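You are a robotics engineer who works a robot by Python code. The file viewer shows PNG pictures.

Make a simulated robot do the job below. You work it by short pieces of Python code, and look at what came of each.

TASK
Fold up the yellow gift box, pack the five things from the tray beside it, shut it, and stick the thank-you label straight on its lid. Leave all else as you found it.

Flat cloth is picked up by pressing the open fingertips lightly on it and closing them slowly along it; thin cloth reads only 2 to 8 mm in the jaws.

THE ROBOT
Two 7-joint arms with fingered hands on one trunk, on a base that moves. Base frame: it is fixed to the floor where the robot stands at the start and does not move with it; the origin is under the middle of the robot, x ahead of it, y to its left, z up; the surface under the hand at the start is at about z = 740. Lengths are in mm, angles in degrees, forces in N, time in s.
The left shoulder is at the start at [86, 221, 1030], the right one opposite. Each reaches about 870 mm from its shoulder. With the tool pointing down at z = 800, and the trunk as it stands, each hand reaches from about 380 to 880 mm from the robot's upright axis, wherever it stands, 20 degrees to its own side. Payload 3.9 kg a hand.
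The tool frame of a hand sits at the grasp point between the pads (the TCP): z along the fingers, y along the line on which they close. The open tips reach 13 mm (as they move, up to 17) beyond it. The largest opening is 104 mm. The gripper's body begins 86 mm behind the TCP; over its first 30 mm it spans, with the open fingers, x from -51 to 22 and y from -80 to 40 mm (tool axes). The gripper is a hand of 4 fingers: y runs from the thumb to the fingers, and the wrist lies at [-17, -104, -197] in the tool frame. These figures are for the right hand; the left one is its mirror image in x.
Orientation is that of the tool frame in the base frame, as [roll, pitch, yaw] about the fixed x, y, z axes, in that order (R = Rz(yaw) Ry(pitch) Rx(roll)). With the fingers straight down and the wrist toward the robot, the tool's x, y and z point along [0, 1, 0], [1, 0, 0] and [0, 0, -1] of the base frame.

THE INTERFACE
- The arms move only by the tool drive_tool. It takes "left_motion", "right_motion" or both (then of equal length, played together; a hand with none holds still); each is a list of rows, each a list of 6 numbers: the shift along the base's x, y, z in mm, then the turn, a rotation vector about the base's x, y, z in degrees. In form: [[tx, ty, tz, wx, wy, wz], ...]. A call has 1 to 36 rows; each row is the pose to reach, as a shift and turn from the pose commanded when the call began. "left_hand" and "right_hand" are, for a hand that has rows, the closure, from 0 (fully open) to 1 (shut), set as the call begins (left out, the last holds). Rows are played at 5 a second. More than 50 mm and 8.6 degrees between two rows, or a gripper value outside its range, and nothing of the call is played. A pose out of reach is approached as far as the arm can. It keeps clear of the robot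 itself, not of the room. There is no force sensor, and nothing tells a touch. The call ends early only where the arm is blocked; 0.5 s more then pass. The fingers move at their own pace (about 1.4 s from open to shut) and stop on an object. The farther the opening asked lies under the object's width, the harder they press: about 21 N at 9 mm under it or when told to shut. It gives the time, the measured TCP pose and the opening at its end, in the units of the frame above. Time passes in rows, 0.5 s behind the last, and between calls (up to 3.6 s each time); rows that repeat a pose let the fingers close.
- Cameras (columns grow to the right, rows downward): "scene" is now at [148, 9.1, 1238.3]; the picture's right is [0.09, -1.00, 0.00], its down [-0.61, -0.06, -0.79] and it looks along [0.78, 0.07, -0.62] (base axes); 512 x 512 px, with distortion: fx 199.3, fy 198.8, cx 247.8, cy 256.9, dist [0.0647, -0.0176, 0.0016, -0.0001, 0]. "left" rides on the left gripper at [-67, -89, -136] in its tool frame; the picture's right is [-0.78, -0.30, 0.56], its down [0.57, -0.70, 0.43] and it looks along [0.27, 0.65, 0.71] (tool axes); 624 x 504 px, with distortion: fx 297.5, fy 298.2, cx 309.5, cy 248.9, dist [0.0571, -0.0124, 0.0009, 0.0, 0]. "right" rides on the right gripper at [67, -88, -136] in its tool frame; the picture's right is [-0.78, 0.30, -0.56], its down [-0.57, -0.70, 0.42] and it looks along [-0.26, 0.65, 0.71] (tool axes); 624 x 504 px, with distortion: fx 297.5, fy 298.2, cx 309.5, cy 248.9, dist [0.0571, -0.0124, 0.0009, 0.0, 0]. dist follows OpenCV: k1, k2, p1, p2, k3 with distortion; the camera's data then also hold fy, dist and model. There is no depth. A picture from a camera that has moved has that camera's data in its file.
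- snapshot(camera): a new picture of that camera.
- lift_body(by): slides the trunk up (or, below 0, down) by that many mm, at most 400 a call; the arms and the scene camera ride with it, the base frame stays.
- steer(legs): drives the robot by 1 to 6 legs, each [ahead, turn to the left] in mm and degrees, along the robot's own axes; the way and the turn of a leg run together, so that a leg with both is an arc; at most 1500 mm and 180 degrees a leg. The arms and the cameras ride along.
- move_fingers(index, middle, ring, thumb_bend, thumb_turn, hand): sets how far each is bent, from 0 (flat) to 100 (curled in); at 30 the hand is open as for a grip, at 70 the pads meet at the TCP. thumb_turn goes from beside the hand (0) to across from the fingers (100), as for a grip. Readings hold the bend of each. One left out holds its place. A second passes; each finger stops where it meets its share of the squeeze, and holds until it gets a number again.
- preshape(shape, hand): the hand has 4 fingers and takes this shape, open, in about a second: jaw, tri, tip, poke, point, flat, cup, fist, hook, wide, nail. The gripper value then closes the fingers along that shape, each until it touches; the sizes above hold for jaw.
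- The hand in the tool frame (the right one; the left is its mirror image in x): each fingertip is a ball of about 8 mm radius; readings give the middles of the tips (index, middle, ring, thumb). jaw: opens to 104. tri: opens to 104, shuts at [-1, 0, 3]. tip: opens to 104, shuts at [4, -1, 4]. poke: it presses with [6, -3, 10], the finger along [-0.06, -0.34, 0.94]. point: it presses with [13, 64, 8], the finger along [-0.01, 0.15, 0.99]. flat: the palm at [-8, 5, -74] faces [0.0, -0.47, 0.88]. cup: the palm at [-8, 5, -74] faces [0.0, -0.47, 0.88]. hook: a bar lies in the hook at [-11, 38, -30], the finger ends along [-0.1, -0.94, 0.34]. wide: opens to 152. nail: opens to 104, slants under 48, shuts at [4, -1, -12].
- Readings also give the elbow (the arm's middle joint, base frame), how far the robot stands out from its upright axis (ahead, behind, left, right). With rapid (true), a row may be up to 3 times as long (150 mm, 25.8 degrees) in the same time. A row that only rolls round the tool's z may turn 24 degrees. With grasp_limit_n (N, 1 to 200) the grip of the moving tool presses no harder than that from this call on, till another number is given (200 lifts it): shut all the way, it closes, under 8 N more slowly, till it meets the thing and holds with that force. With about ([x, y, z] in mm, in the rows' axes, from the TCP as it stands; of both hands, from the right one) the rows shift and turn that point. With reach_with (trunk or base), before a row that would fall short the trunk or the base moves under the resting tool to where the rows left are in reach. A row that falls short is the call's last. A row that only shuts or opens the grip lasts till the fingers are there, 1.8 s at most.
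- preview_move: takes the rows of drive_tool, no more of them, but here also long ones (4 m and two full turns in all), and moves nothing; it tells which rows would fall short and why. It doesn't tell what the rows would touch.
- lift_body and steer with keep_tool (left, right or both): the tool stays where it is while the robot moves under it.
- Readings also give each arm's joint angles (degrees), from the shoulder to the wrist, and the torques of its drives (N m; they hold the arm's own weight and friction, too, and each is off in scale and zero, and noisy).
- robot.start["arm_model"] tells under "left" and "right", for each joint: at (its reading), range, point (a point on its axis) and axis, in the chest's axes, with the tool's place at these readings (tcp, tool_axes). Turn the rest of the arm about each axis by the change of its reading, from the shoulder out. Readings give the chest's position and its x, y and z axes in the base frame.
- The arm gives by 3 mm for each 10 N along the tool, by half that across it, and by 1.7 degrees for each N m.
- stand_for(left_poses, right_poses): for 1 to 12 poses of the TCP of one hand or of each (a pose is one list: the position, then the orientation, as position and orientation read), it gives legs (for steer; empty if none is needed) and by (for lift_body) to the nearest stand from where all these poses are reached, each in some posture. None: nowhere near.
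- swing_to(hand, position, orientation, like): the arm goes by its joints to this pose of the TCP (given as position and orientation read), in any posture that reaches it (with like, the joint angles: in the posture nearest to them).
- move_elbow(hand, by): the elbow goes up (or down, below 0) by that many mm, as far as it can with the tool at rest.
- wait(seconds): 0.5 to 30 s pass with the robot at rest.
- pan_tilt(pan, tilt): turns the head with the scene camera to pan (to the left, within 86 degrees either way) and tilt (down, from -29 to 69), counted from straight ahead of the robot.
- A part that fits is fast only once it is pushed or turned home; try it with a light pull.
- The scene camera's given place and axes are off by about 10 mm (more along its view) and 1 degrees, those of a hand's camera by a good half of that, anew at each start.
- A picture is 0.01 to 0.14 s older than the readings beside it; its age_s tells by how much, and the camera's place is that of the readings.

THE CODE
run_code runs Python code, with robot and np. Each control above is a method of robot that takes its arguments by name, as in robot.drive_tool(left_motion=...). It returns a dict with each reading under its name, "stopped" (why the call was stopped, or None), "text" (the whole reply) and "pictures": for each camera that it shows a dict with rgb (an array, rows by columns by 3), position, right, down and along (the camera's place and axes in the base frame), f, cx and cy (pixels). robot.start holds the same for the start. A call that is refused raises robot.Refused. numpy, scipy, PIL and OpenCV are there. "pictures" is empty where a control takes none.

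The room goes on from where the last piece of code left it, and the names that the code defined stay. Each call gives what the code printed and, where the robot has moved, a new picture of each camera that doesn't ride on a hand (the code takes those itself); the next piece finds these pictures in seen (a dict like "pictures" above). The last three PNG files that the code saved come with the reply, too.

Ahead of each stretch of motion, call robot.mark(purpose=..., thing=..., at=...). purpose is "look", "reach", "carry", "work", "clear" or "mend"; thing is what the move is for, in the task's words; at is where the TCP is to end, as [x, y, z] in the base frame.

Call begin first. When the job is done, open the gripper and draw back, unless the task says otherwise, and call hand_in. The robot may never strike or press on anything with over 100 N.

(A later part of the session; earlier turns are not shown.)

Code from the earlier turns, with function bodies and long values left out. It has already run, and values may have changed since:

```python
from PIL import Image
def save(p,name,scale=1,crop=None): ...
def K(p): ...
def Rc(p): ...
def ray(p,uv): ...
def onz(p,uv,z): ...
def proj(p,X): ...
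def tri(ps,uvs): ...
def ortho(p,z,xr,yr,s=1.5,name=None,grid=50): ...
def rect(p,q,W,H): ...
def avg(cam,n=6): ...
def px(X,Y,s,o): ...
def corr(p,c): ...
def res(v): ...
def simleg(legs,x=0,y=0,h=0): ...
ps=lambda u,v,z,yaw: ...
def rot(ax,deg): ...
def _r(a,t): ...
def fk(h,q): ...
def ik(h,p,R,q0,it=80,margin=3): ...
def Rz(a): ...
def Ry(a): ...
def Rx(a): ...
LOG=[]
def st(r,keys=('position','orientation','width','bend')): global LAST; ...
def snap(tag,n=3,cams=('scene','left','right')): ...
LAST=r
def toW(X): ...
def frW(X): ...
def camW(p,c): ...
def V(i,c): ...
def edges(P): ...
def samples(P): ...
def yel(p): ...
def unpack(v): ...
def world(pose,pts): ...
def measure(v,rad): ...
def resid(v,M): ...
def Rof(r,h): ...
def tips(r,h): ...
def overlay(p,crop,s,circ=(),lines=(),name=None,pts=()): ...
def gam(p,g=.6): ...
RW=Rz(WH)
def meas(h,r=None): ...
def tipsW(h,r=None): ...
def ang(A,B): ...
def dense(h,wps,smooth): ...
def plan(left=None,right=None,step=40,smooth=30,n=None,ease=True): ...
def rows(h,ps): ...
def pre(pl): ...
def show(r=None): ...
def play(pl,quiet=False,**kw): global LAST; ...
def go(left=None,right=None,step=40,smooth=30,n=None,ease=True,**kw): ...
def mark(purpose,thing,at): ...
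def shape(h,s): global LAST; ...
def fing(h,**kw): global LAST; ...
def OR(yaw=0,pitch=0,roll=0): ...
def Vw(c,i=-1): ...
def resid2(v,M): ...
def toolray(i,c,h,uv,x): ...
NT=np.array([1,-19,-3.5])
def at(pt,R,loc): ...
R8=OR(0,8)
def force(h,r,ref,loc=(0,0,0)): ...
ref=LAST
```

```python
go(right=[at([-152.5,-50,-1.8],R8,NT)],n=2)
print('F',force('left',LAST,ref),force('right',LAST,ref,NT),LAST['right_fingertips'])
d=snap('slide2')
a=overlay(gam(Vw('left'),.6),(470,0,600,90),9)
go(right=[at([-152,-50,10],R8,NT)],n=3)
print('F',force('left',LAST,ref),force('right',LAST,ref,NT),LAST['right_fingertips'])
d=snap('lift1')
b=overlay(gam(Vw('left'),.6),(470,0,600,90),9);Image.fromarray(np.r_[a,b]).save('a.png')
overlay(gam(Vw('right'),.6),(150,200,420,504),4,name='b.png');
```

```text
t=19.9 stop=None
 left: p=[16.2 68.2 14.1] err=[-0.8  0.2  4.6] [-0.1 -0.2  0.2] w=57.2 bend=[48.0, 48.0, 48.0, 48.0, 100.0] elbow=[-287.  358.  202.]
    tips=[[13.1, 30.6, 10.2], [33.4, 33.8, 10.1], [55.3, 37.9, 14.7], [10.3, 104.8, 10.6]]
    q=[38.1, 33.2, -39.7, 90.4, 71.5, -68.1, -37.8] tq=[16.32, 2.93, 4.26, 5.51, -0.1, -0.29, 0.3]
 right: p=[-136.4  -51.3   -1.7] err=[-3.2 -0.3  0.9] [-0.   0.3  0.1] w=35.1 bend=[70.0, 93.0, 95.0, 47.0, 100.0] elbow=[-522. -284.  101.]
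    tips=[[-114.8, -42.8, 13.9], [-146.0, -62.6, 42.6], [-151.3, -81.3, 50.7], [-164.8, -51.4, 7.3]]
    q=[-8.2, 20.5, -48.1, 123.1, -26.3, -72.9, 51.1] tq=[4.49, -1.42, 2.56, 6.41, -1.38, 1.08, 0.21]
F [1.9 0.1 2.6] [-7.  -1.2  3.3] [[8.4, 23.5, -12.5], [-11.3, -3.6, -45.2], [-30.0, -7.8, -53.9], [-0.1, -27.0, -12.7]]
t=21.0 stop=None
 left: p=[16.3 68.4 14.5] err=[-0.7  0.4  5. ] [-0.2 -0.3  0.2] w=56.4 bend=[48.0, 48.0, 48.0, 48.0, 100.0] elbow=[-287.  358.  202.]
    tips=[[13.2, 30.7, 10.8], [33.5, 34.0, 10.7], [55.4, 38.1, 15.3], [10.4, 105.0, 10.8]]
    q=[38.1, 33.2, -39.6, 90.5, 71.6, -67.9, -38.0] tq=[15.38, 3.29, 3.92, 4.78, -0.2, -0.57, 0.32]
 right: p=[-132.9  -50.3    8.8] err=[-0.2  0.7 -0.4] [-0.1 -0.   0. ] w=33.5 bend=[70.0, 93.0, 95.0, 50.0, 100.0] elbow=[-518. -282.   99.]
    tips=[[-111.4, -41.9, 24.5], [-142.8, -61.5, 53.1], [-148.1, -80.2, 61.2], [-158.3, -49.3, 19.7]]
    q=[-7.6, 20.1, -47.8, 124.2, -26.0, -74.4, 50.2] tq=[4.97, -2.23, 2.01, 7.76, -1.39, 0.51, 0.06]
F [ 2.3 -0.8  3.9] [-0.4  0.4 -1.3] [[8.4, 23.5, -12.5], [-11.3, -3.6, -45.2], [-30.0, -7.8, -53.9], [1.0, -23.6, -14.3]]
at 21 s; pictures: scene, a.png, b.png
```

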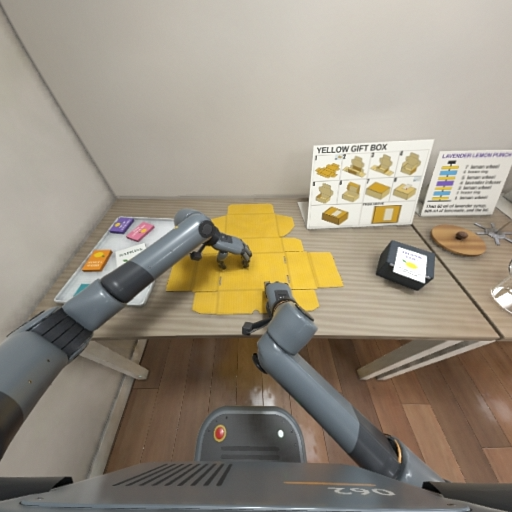

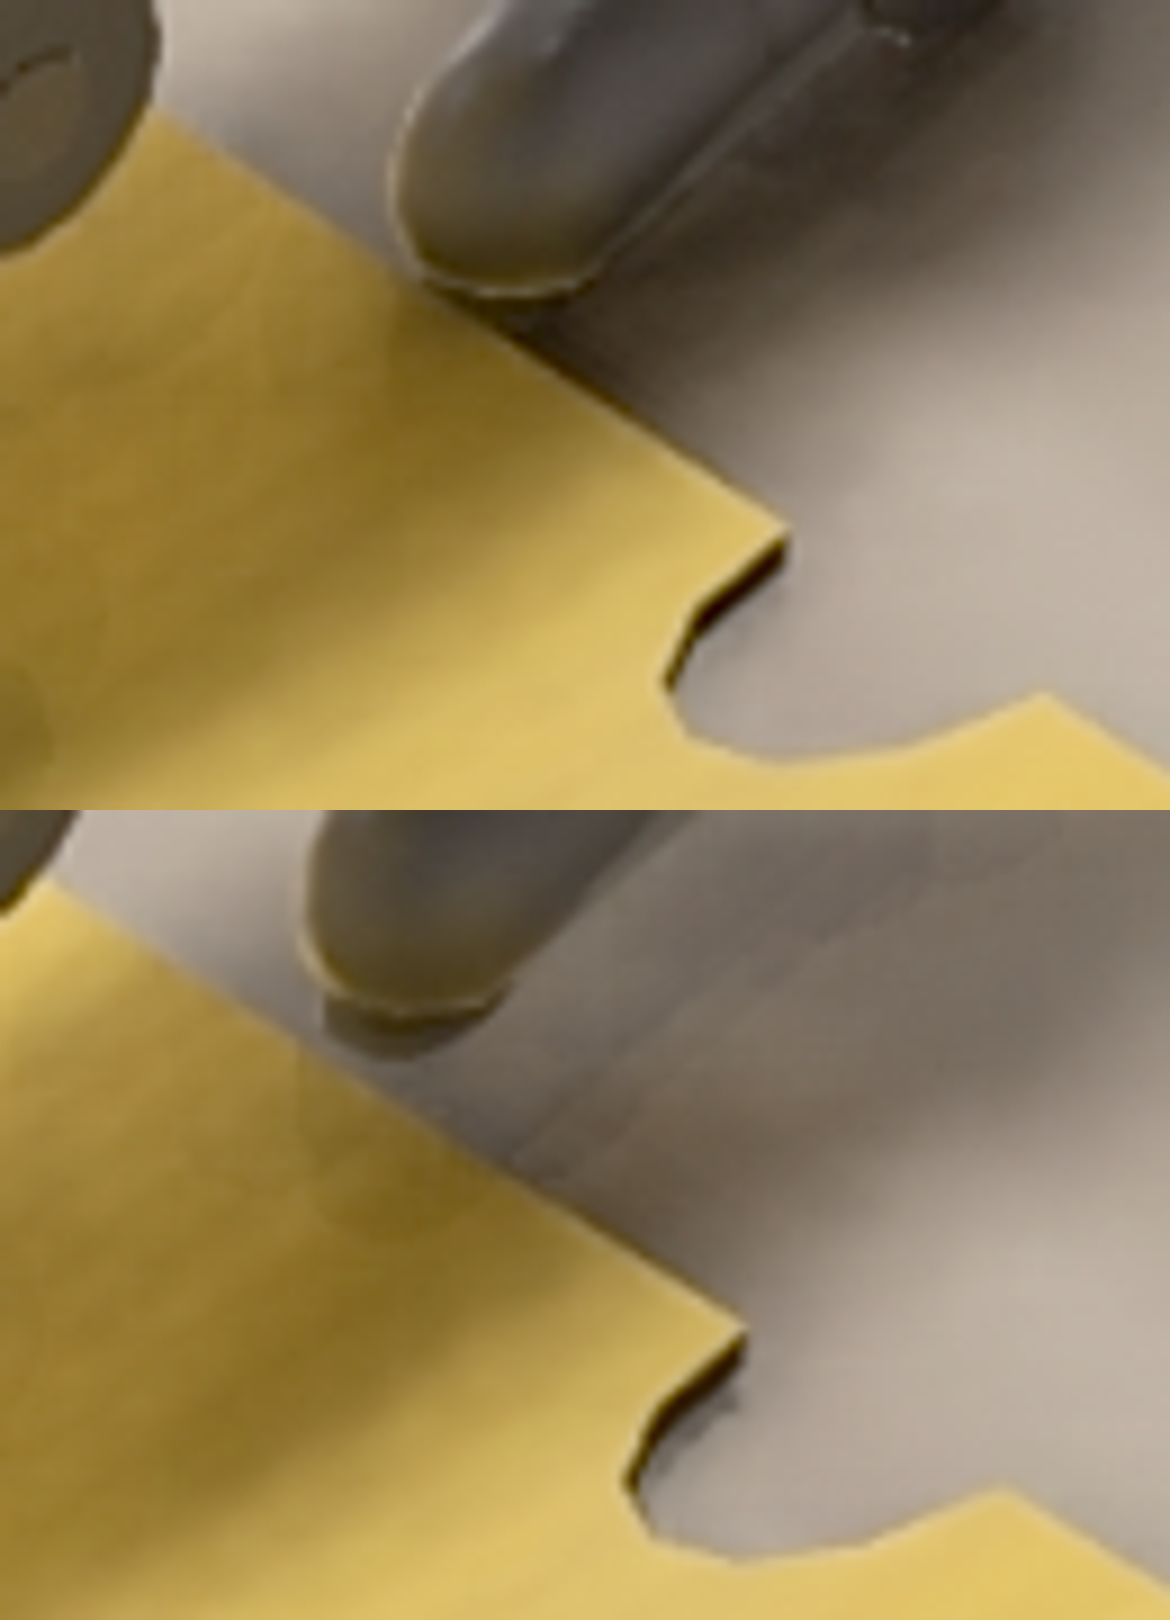

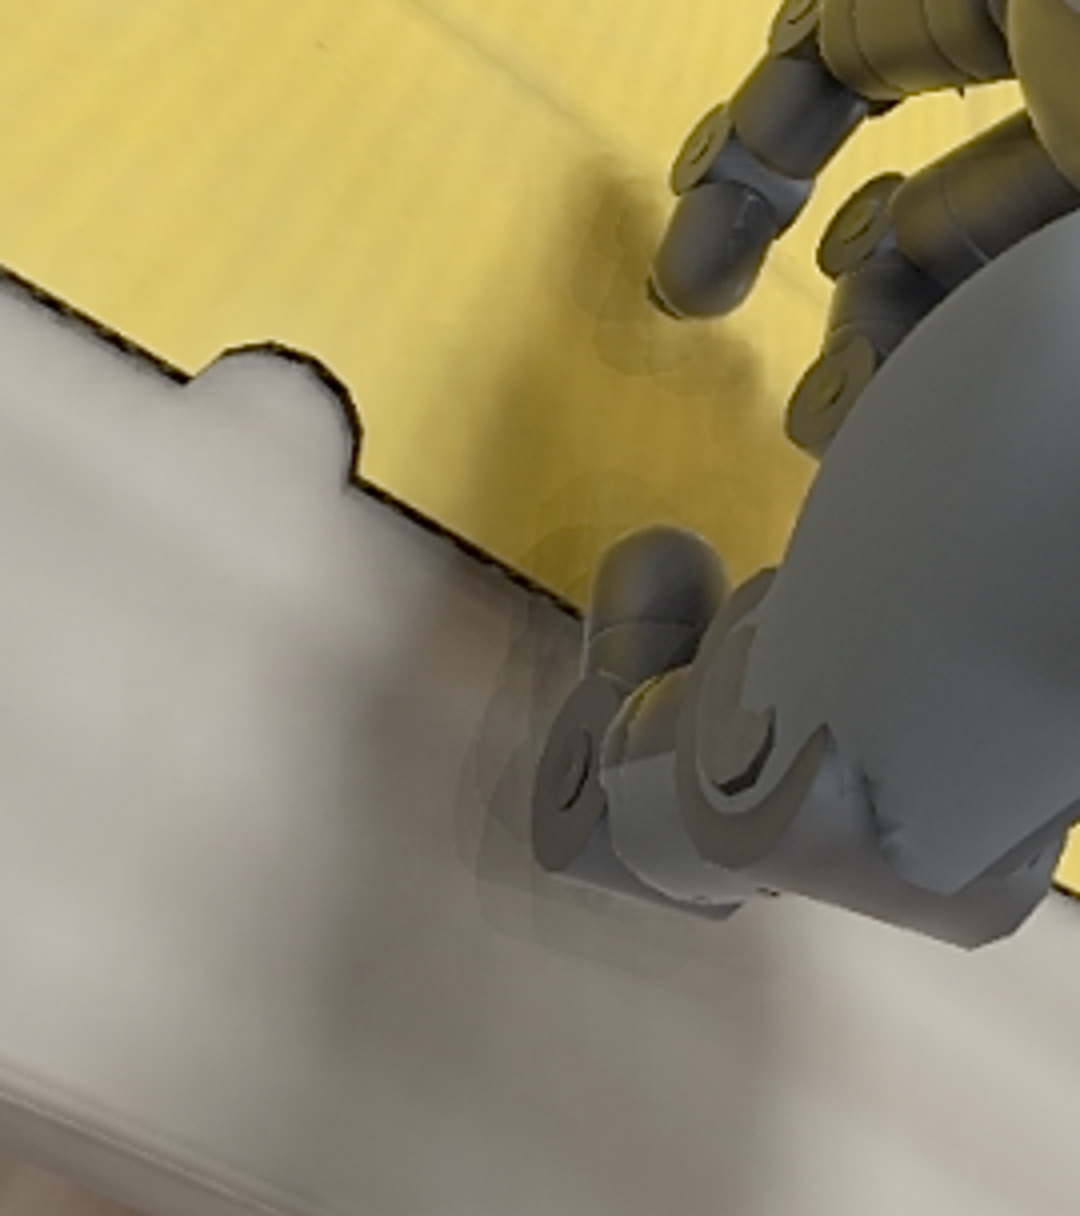

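```python
for a,b in [((745,517),(357,477)),((1003,680),(188,375))]:
    print(tri([Vw('left'),Vw('right')],[px(*a,9,(470,0)),px(*b,4,(150,200))]))
for a,b in [((1105,347),(403,347)),((1283,460),(245,243))]:
    print('before',tri([Vw('left',5),Vw('right',5)],[px(*a,6,(380,0)),px(*b,4,(150,200))]))
ims=[]
for i in (5,6,7,8):
    ims.append(overlay(gam(Vw('left',i),.45),(505,0,570,45),11,[(tipsW('right',LOG[i]['r'])[3],8)]))
Image.fromarray(np.r_[np.concatenate(ims[:2],1),np.concatenate(ims[2:],1)]).save('a.png')
save(LOG[-1]['left'],'l.png',2)
```

```text
(array([-153.5,  -15.1,    3.5]), [0.5, 0.5])
(array([-153.9,    7.4,    3.8]), [0.6, 0.6])
before (array([-159.9,  -10.4,    1.7]), [0.0, 0.0])
before (array([-160.2,   11.8,    1.7]), [0.1, 0.1])
at 21 s; pictures: a.png, l.png
```

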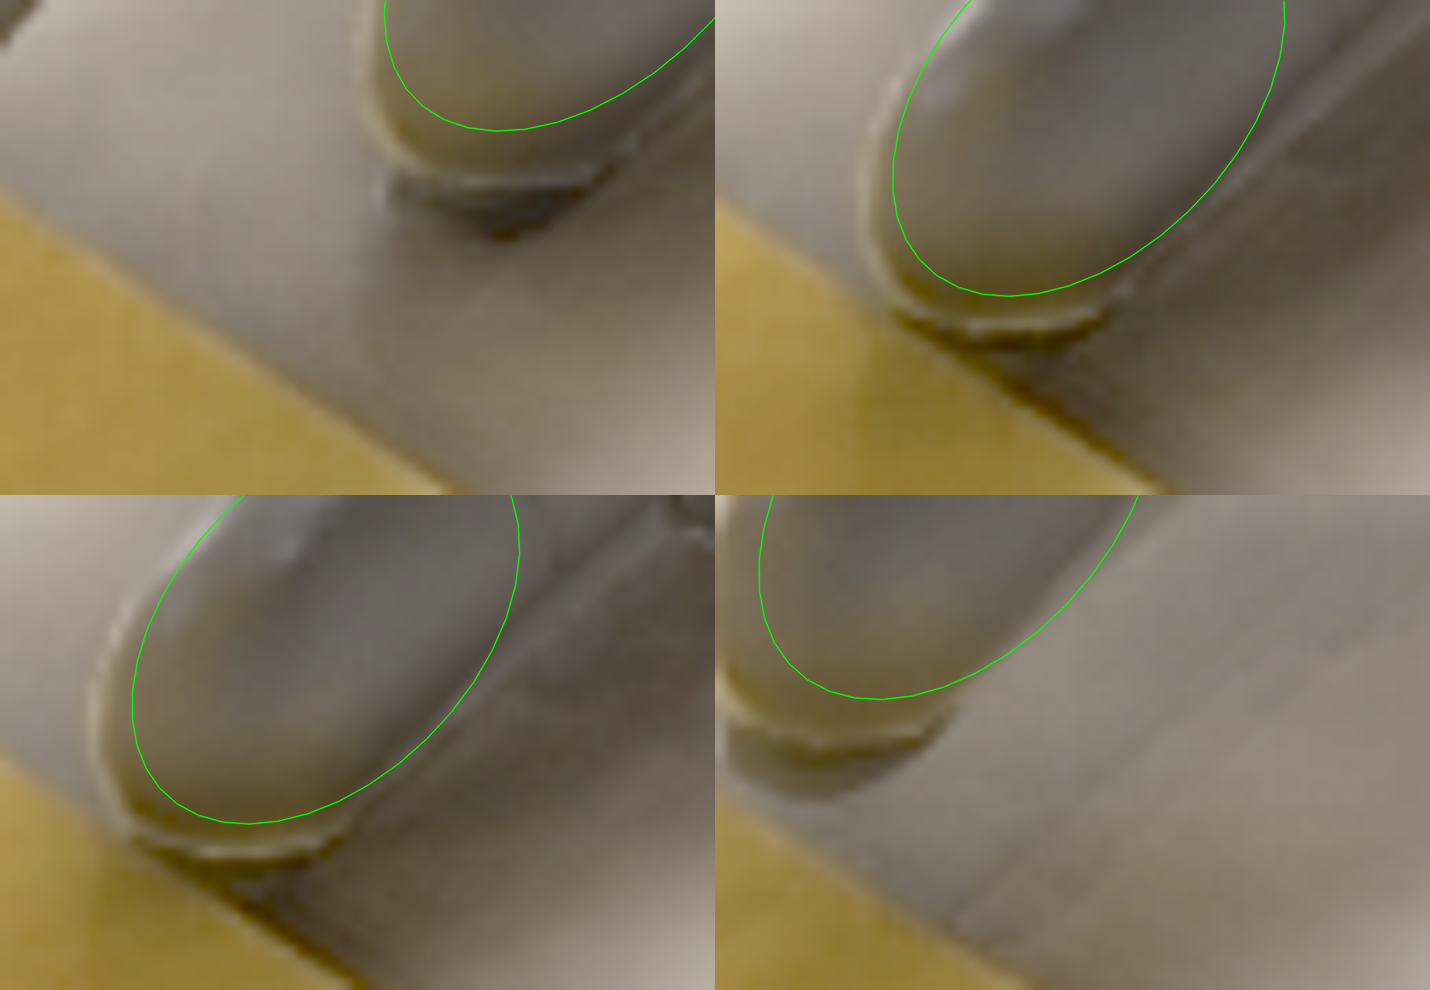

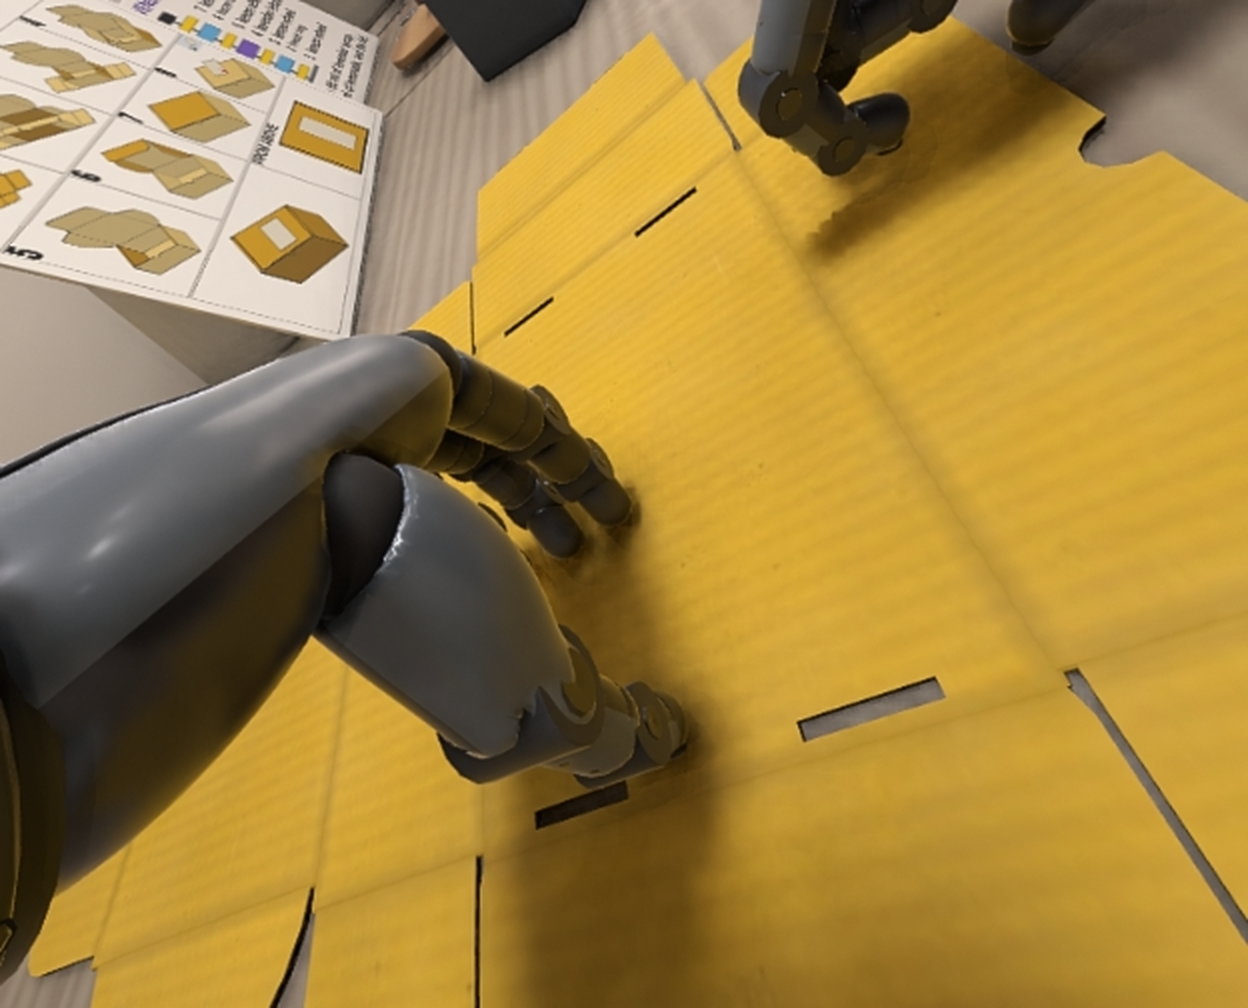

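```python
mark('mend','yellow gift box',at([-149,-50,-1],R8,NT)[0])
go(left=[([17,68,8],OR(-80))],right=[at([-160,-50,6],R8,NT),at([-159,-50,-1],R8,NT)],n=3,smooth=2,ease=False)
ref=LAST
go(right=[at([-148.5,-50,-1],R8,NT)],n=3)
print('F',force('left',LAST,ref),force('right',LAST,ref,NT),LAST['right_fingertips'])
d=snap('slide3')
overlay(gam(Vw('left'),.5),(470,0,600,90),9,name='a.png')
overlay(gam(Vw('right'),.6),(150,200,420,504),4,name='b.png');
```

```text
t=22.0 stop=None
 left: p=[17.1 67.2 13.4] err=[ 0.1 -0.8  5.4] [-0.2 -0.2  0.2] w=56.4 bend=[48.0, 48.0, 48.0, 48.0, 100.0] elbow=[-287.  357.  202.]
    tips=[[14.1, 29.5, 9.6], [34.2, 33.6, 9.9], [56.2, 36.8, 14.1], [10.7, 104.5, 10.2]]
    q=[38.2, 33.1, -39.7, 90.3, 71.6, -67.9, -37.9] tq=[15.14, 3.03, 3.56, 4.37, -0.18, -0.69, 0.29]
 right: p=[-140.5  -50.6   -1.7] err=[-0.8  0.4  0.1] [-0.1 -0.   0. ] w=33.4 bend=[70.0, 93.0, 95.0, 50.0, 100.0] elbow=[-527. -287.  103.]
    tips=[[-119.0, -42.2, 14.0], [-150.4, -61.9, 42.6], [-155.7, -80.5, 50.7], [-167.4, -49.0, 7.8]]
    q=[-9.1, 20.7, -48.5, 123.7, -27.5, -72.7, 51.4] tq=[3.81, -1.44, 2.02, 8.09, -1.29, 0.49, 0.07]
t=23.1 stop=None
 left: p=[16.8 67.4 13.4] err=[-0.2 -0.6  5.4] [-0.1 -0.3  0.2] w=57.1 bend=[48.0, 48.0, 48.0, 49.0, 100.0] elbow=[-287.  357.  202.]
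    tips=[[13.9, 29.3, 9.8], [33.8, 33.9, 9.9], [55.9, 37.1, 14.1], [10.3, 104.8, 10.2]]
    q=[38.2, 33.1, -39.7, 90.3, 71.5, -67.9, -37.9] tq=[15.58, 2.9, 3.4, 4.93, -0.05, -0.71, 0.34]
 right: p=[-131.2  -51.7   -2. ] err=[-2.  -0.7 -0.2] [-0.1  0.1 -0.1] w=34.5 bend=[70.0, 93.0, 95.0, 48.0, 100.0] elbow=[-518. -280.  104.]
    tips=[[-109.6, -43.3, 13.6], [-141.0, -62.9, 42.3], [-146.4, -81.6, 50.4], [-158.3, -51.4, 6.9]]
    q=[-7.6, 19.9, -47.7, 122.5, -26.0, -73.0, 50.7] tq=[5.57, -1.8, 2.82, 6.72, -1.44, 1.1, 0.2]
F [ 0.7  0.1 -1. ] [-6.9 -1.3  3.7] [[8.4, 23.5, -12.5], [-11.3, -3.6, -45.2], [-30.0, -7.8, -53.9], [0.2, -25.6, -12.5]]
at 23 s; pictures: scene, a.png, b.png
```

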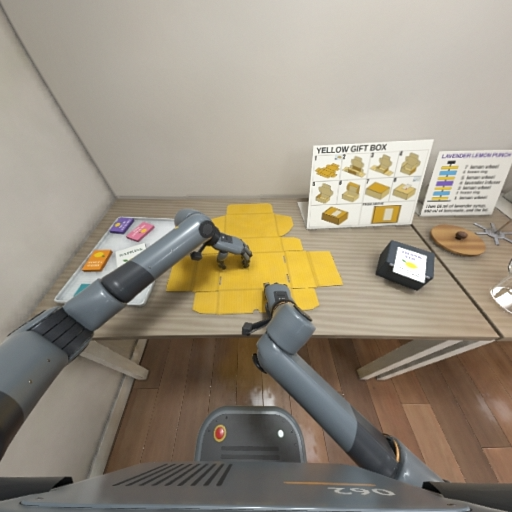

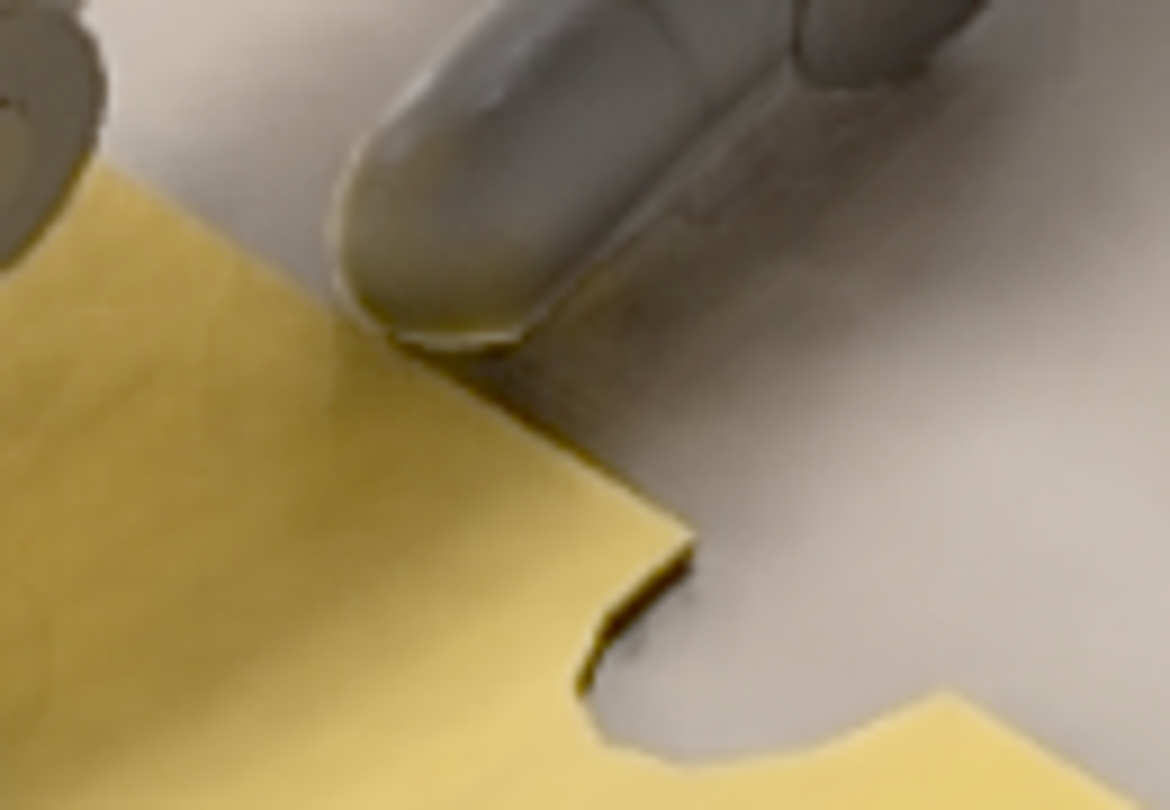

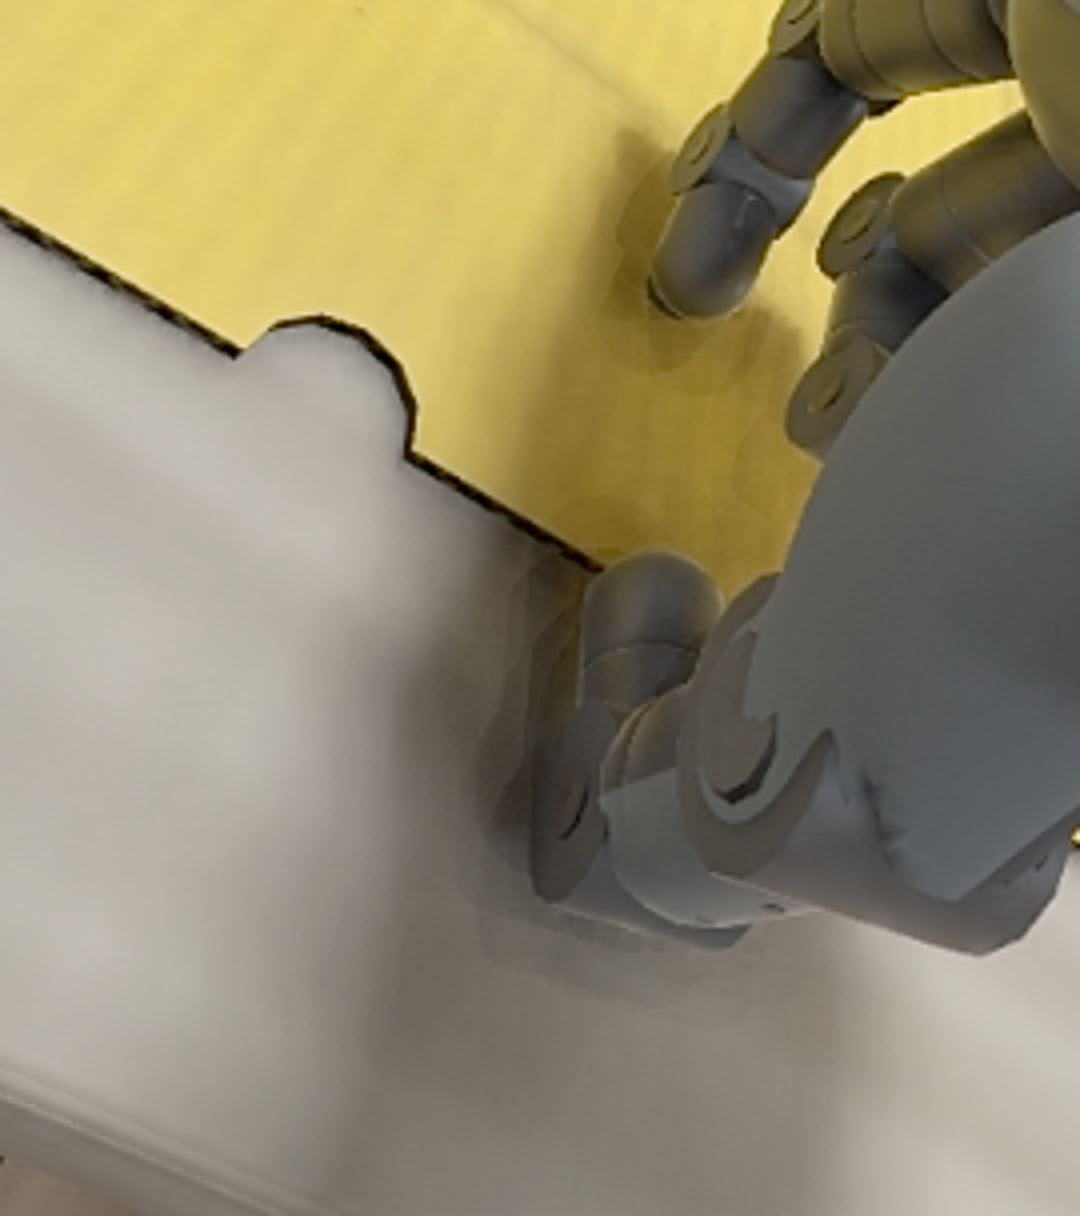

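```python
for a,b in [((693,538),(412,455)),((947,690),(240,350))]:
    print(tri([Vw('left'),Vw('right')],[px(*a,9,(470,0)),px(*b,4,(150,200))]))
mark('work','yellow gift box',at([-148,-50,4.5],R8,NT)[0])
go(right=[at([-148.3,-50,4.5],R8,NT)],n=3)
print('F',force('left',LAST,ref),force('right',LAST,ref,NT),LAST['right_fingertips'])
d=snap('lift2')
overlay(gam(Vw('left'),.5),(470,0,600,90),9,name='a.png')
overlay(gam(Vw('right'),.6),(150,200,420,504),4,name='b.png');
```

```text
(array([-152. ,  -16.3,    0.7]), [0.0, 0.0])
(array([-152.7,    6.5,    1.4]), [0.4, 0.4])
t=24.2 stop=None
 left: p=[16.8 66.9 13.4] err=[-0.2 -1.1  5.4] [ 0.  -0.2  0.3] w=54.6 bend=[49.0, 49.0, 48.0, 50.0, 100.0] elbow=[-287.  357.  202.]
    tips=[[13.4, 31.5, 9.3], [33.9, 33.4, 9.8], [56.0, 36.6, 13.9], [10.6, 102.1, 10.8]]
    q=[38.2, 33.0, -39.8, 90.3, 71.5, -68.0, -37.8] tq=[14.53, 3.37, 4.14, 4.76, -0.32, -0.54, 0.21]
 right: p=[-130.9  -51.3    3.1] err=[-1.9 -0.3 -0.6] [-0.2  0.1  0. ] w=34.5 bend=[70.0, 93.0, 95.0, 49.0, 100.0] elbow=[-518. -286.   97.]
    tips=[[-109.4, -42.8, 18.7], [-140.7, -62.4, 47.4], [-146.1, -81.1, 55.5], [-158.0, -51.1, 12.0]]
    q=[-7.3, 19.8, -47.6, 122.9, -25.9, -73.5, 50.3] tq=[5.68, -1.59, 2.8, 8.65, -1.68, 1.11, 0.07]
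F [-0.9 -0.1 -0.3] [-4.3 -0.7 -0.5] [[8.4, 23.5, -12.5], [-11.3, -3.6, -45.2], [-30.0, -7.8, -53.9], [0.2, -25.6, -12.5]]
at 24 s; pictures: scene, a.png, b.png
```

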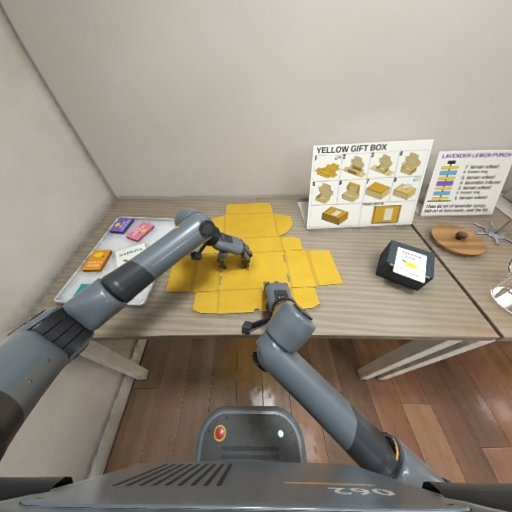

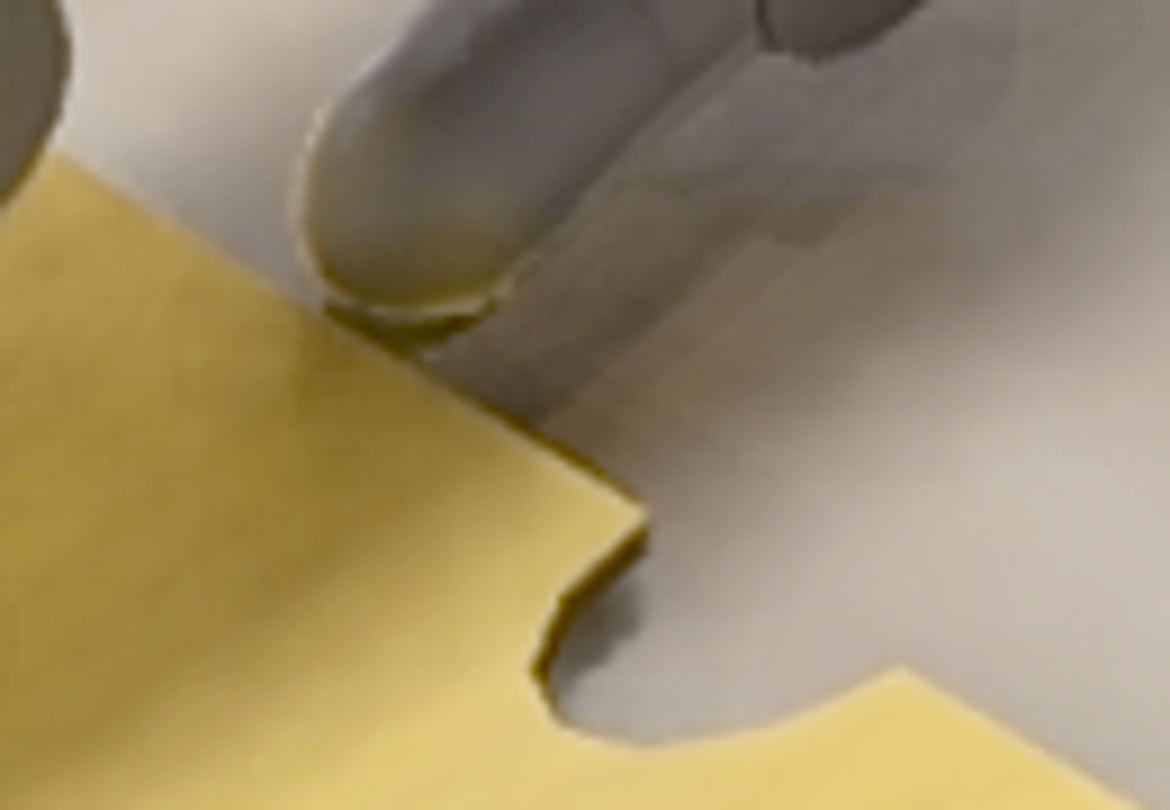

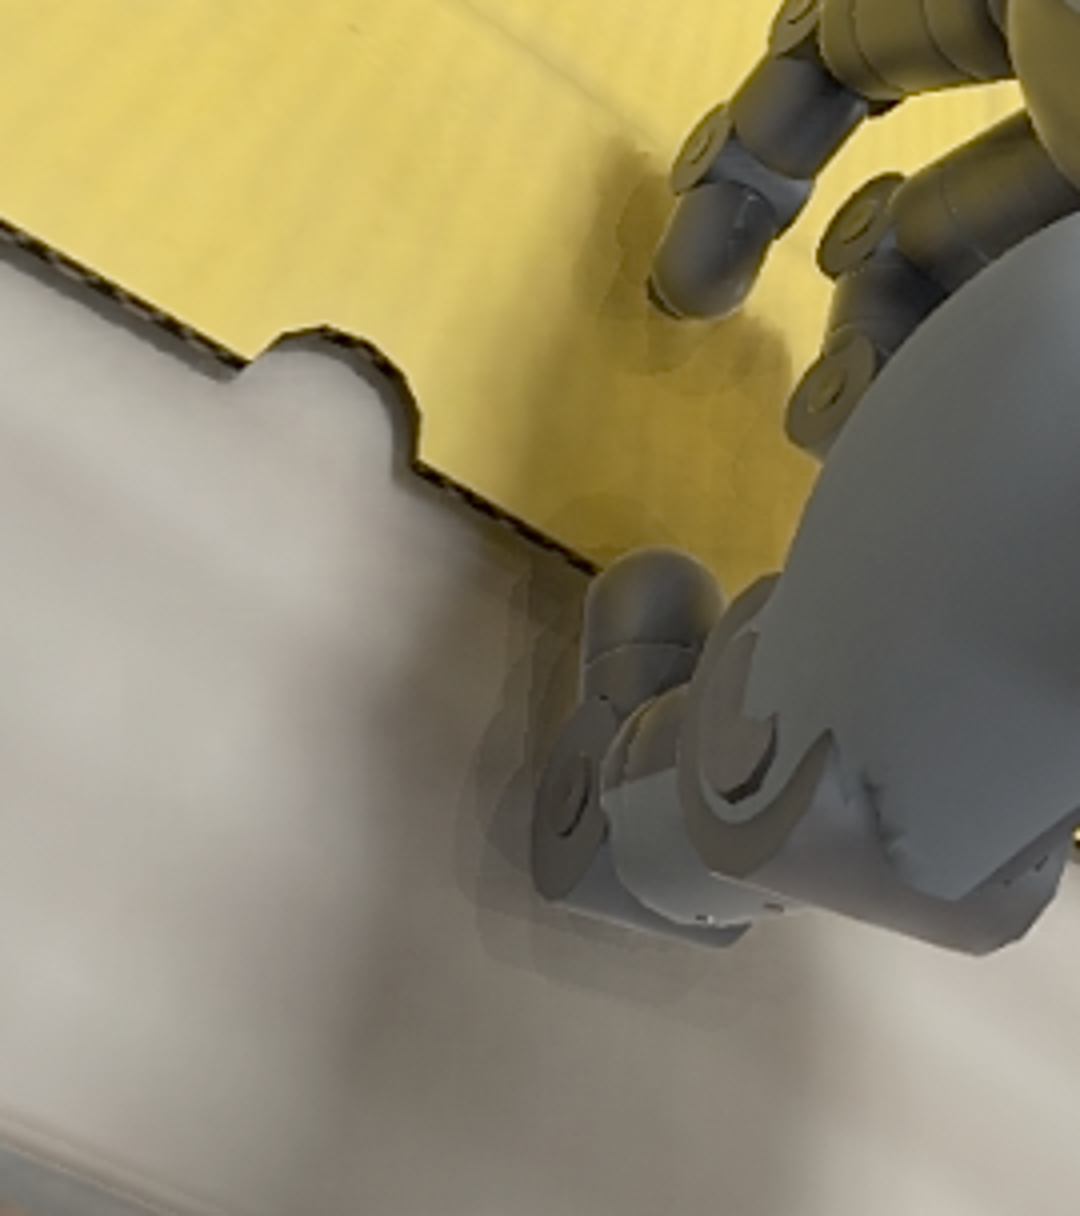

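```python
def arc(h0,th,r,v,R,loc): return at([h0-r*np.cos(np.radians(th)),v,.8+r*np.sin(np.radians(th))],R,loc)
mark('work','yellow gift box',arc(-71,35,75.5,-50,R8,NT)[0])
go(right=[arc(-71,th,r,-50,R8,NT) for th,r in zip(np.linspace(6,35,8),np.linspace(76.8,75.5,8))],n=8,smooth=2)
print('F',force('left',LAST,ref),force('right',LAST,ref,NT),LAST['right_fingertips'])
d=snap('lift3')
save(gam(d['left'],.7),'a.png',2.5,(224,0,624,400))
save(gam(d['right'],.7),'b.png',2);
```

```text
t=26.1 stop=None
 left: p=[16.6 66.9 13.3] err=[-0.4 -1.1  5.3] [-0.1 -0.1  0.3] w=54.3 bend=[48.0, 49.0, 48.0, 50.0, 100.0] elbow=[-285.  357.  204.]
    tips=[[13.8, 29.0, 9.3], [34.2, 34.1, 9.3], [55.8, 36.7, 13.8], [10.6, 101.6, 11.0]]
    q=[38.2, 33.1, -39.7, 90.4, 71.6, -68.0, -37.8] tq=[15.01, 3.58, 3.7, 4.51, -0.36, -0.6, 0.25]
 right: p=[-114.5  -52.5   42.7] err=[-0.9 -1.5 -0.6] [-0.1 -0.   0. ] w=33.6 bend=[70.0, 93.0, 95.0, 50.0, 100.0] elbow=[-493. -274.   98.]
    tips=[[-92.9, -44.0, 58.4], [-124.3, -63.7, 87.0], [-129.7, -82.4, 95.1], [-140.6, -51.6, 52.5]]
    q=[-2.7, 18.2, -45.6, 126.1, -22.1, -80.1, 46.8] tq=[6.03, -2.32, 2.67, 7.53, -1.25, 0.44, 0.07]
F [-0.8 -0.3 -0.1] [-0.6  0.2  0.5] [[8.4, 23.5, -12.5], [-11.3, -3.6, -45.2], [-30.0, -7.8, -53.9], [0.9, -24.5, -13.3]]
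at 26 s; pictures: scene, a.png, b.png
```

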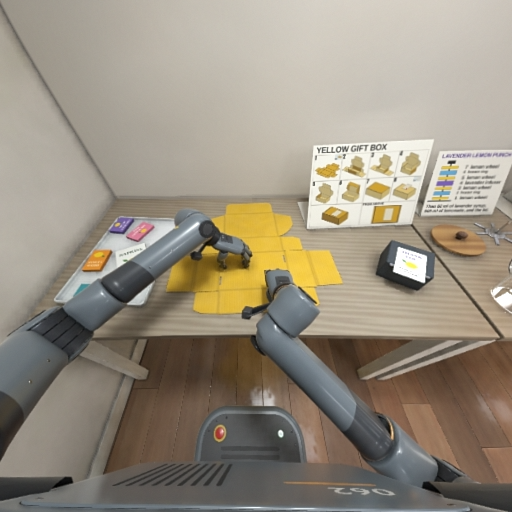

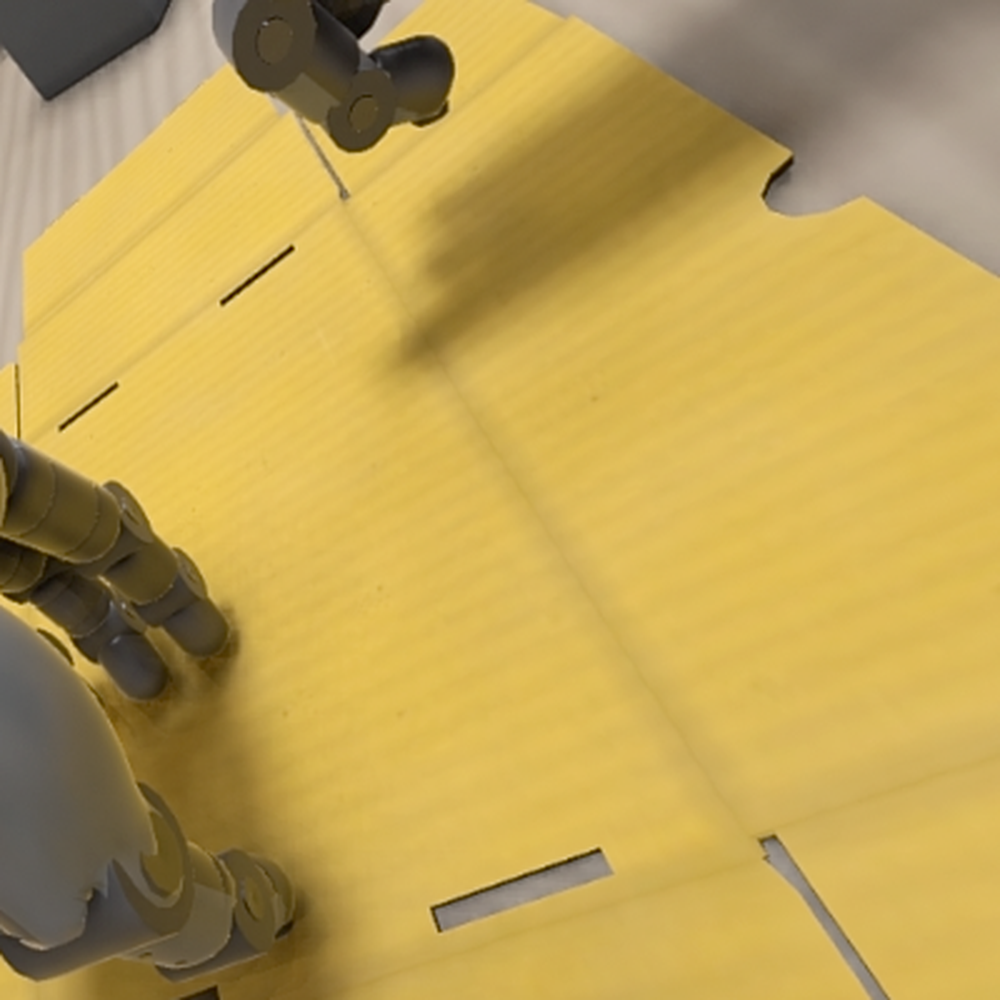

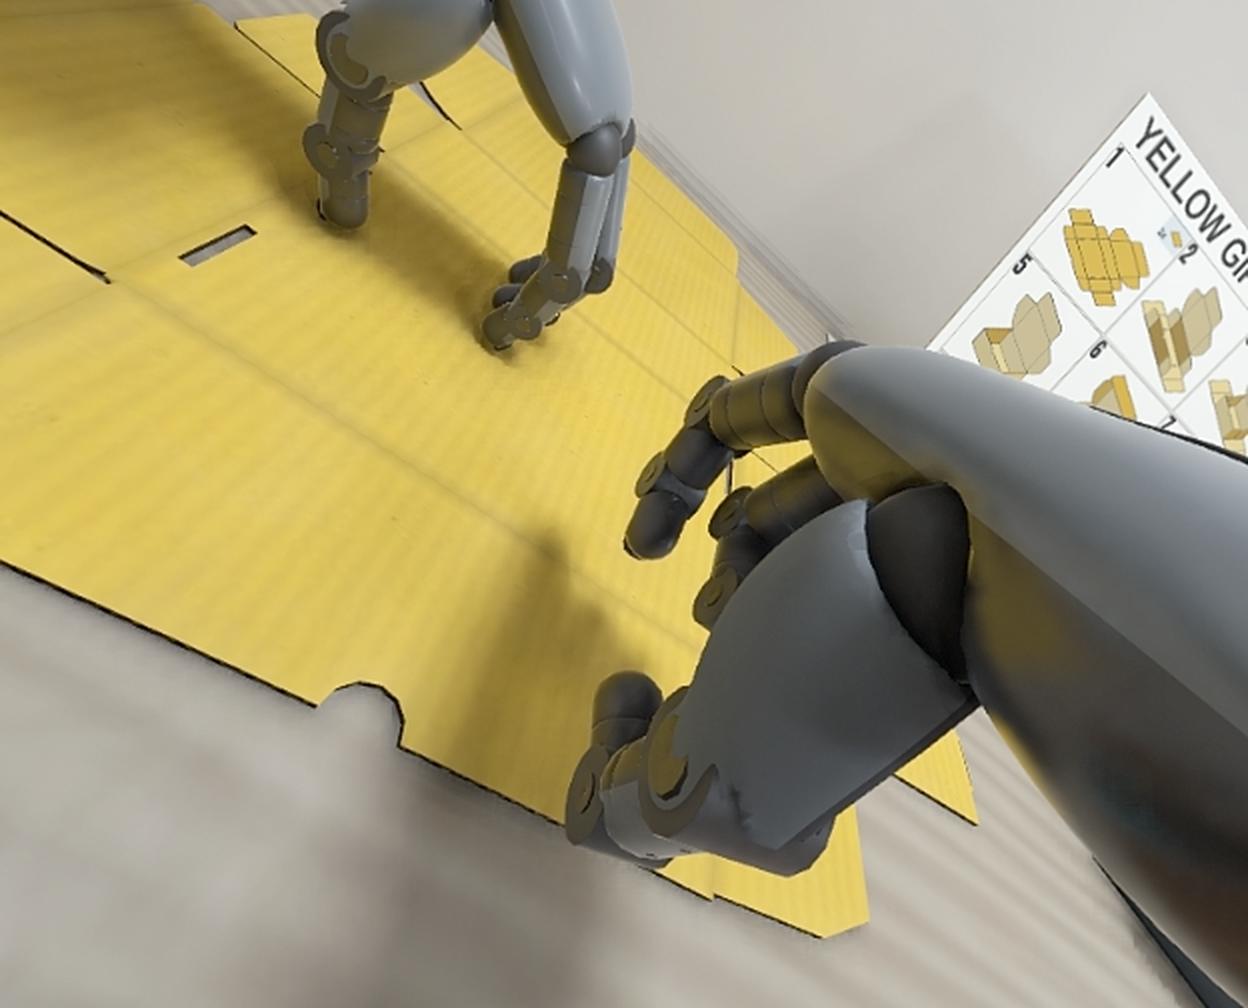

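```python
for a,b in [((793,154),(401,744)),((864,196),(318,705))]:
    print(tri([Vw('left'),Vw('right')],[px(*a,2.5,(224,0)),px(*b,2,(0,0))]))
for a,b in [((647,512),(418,460)),((903,665),(252,360))]:
    print('lift2',tri([Vw('left',-2),Vw('right',-2)],[px(*a,9,(470,0)),px(*b,4,(150,200))]))
ims=[ortho(Vw('left',i),1.6,(-100,70),(90,140),4,grid=10) for i in range(5,len(LOG))]
Image.fromarray(np.concatenate(ims,1)).save('a.png');print([LOG[i]['tag'] for i in range(5,len(LOG))])
p=avg('left',12);q=avg('right',12)
a=overlay(gam(camW(p,'left'),.45),(355,0,420,65),12);b=overlay(gam(camW(q,'right'),.45),(225,125,290,190),12)
Image.fromarray(np.concatenate([a,b],1)).save('b.png')
```

```text
(array([-150.5,  -16.7,    3.7]), [0.2, 0.2])
(array([-151.7,    5.3,    3.9]), [0.2, 0.2])
lift2 (array([-151. ,  -18. ,    5.4]), [0.0, 0.0])
lift2 (array([-151.9,    4.1,    5.7]), [0.2, 0.2])
['down1', 'slide1', 'slide2', 'lift1', 'slide3', 'lift2', 'lift3']
at 26 s; pictures: a.png, b.png
```

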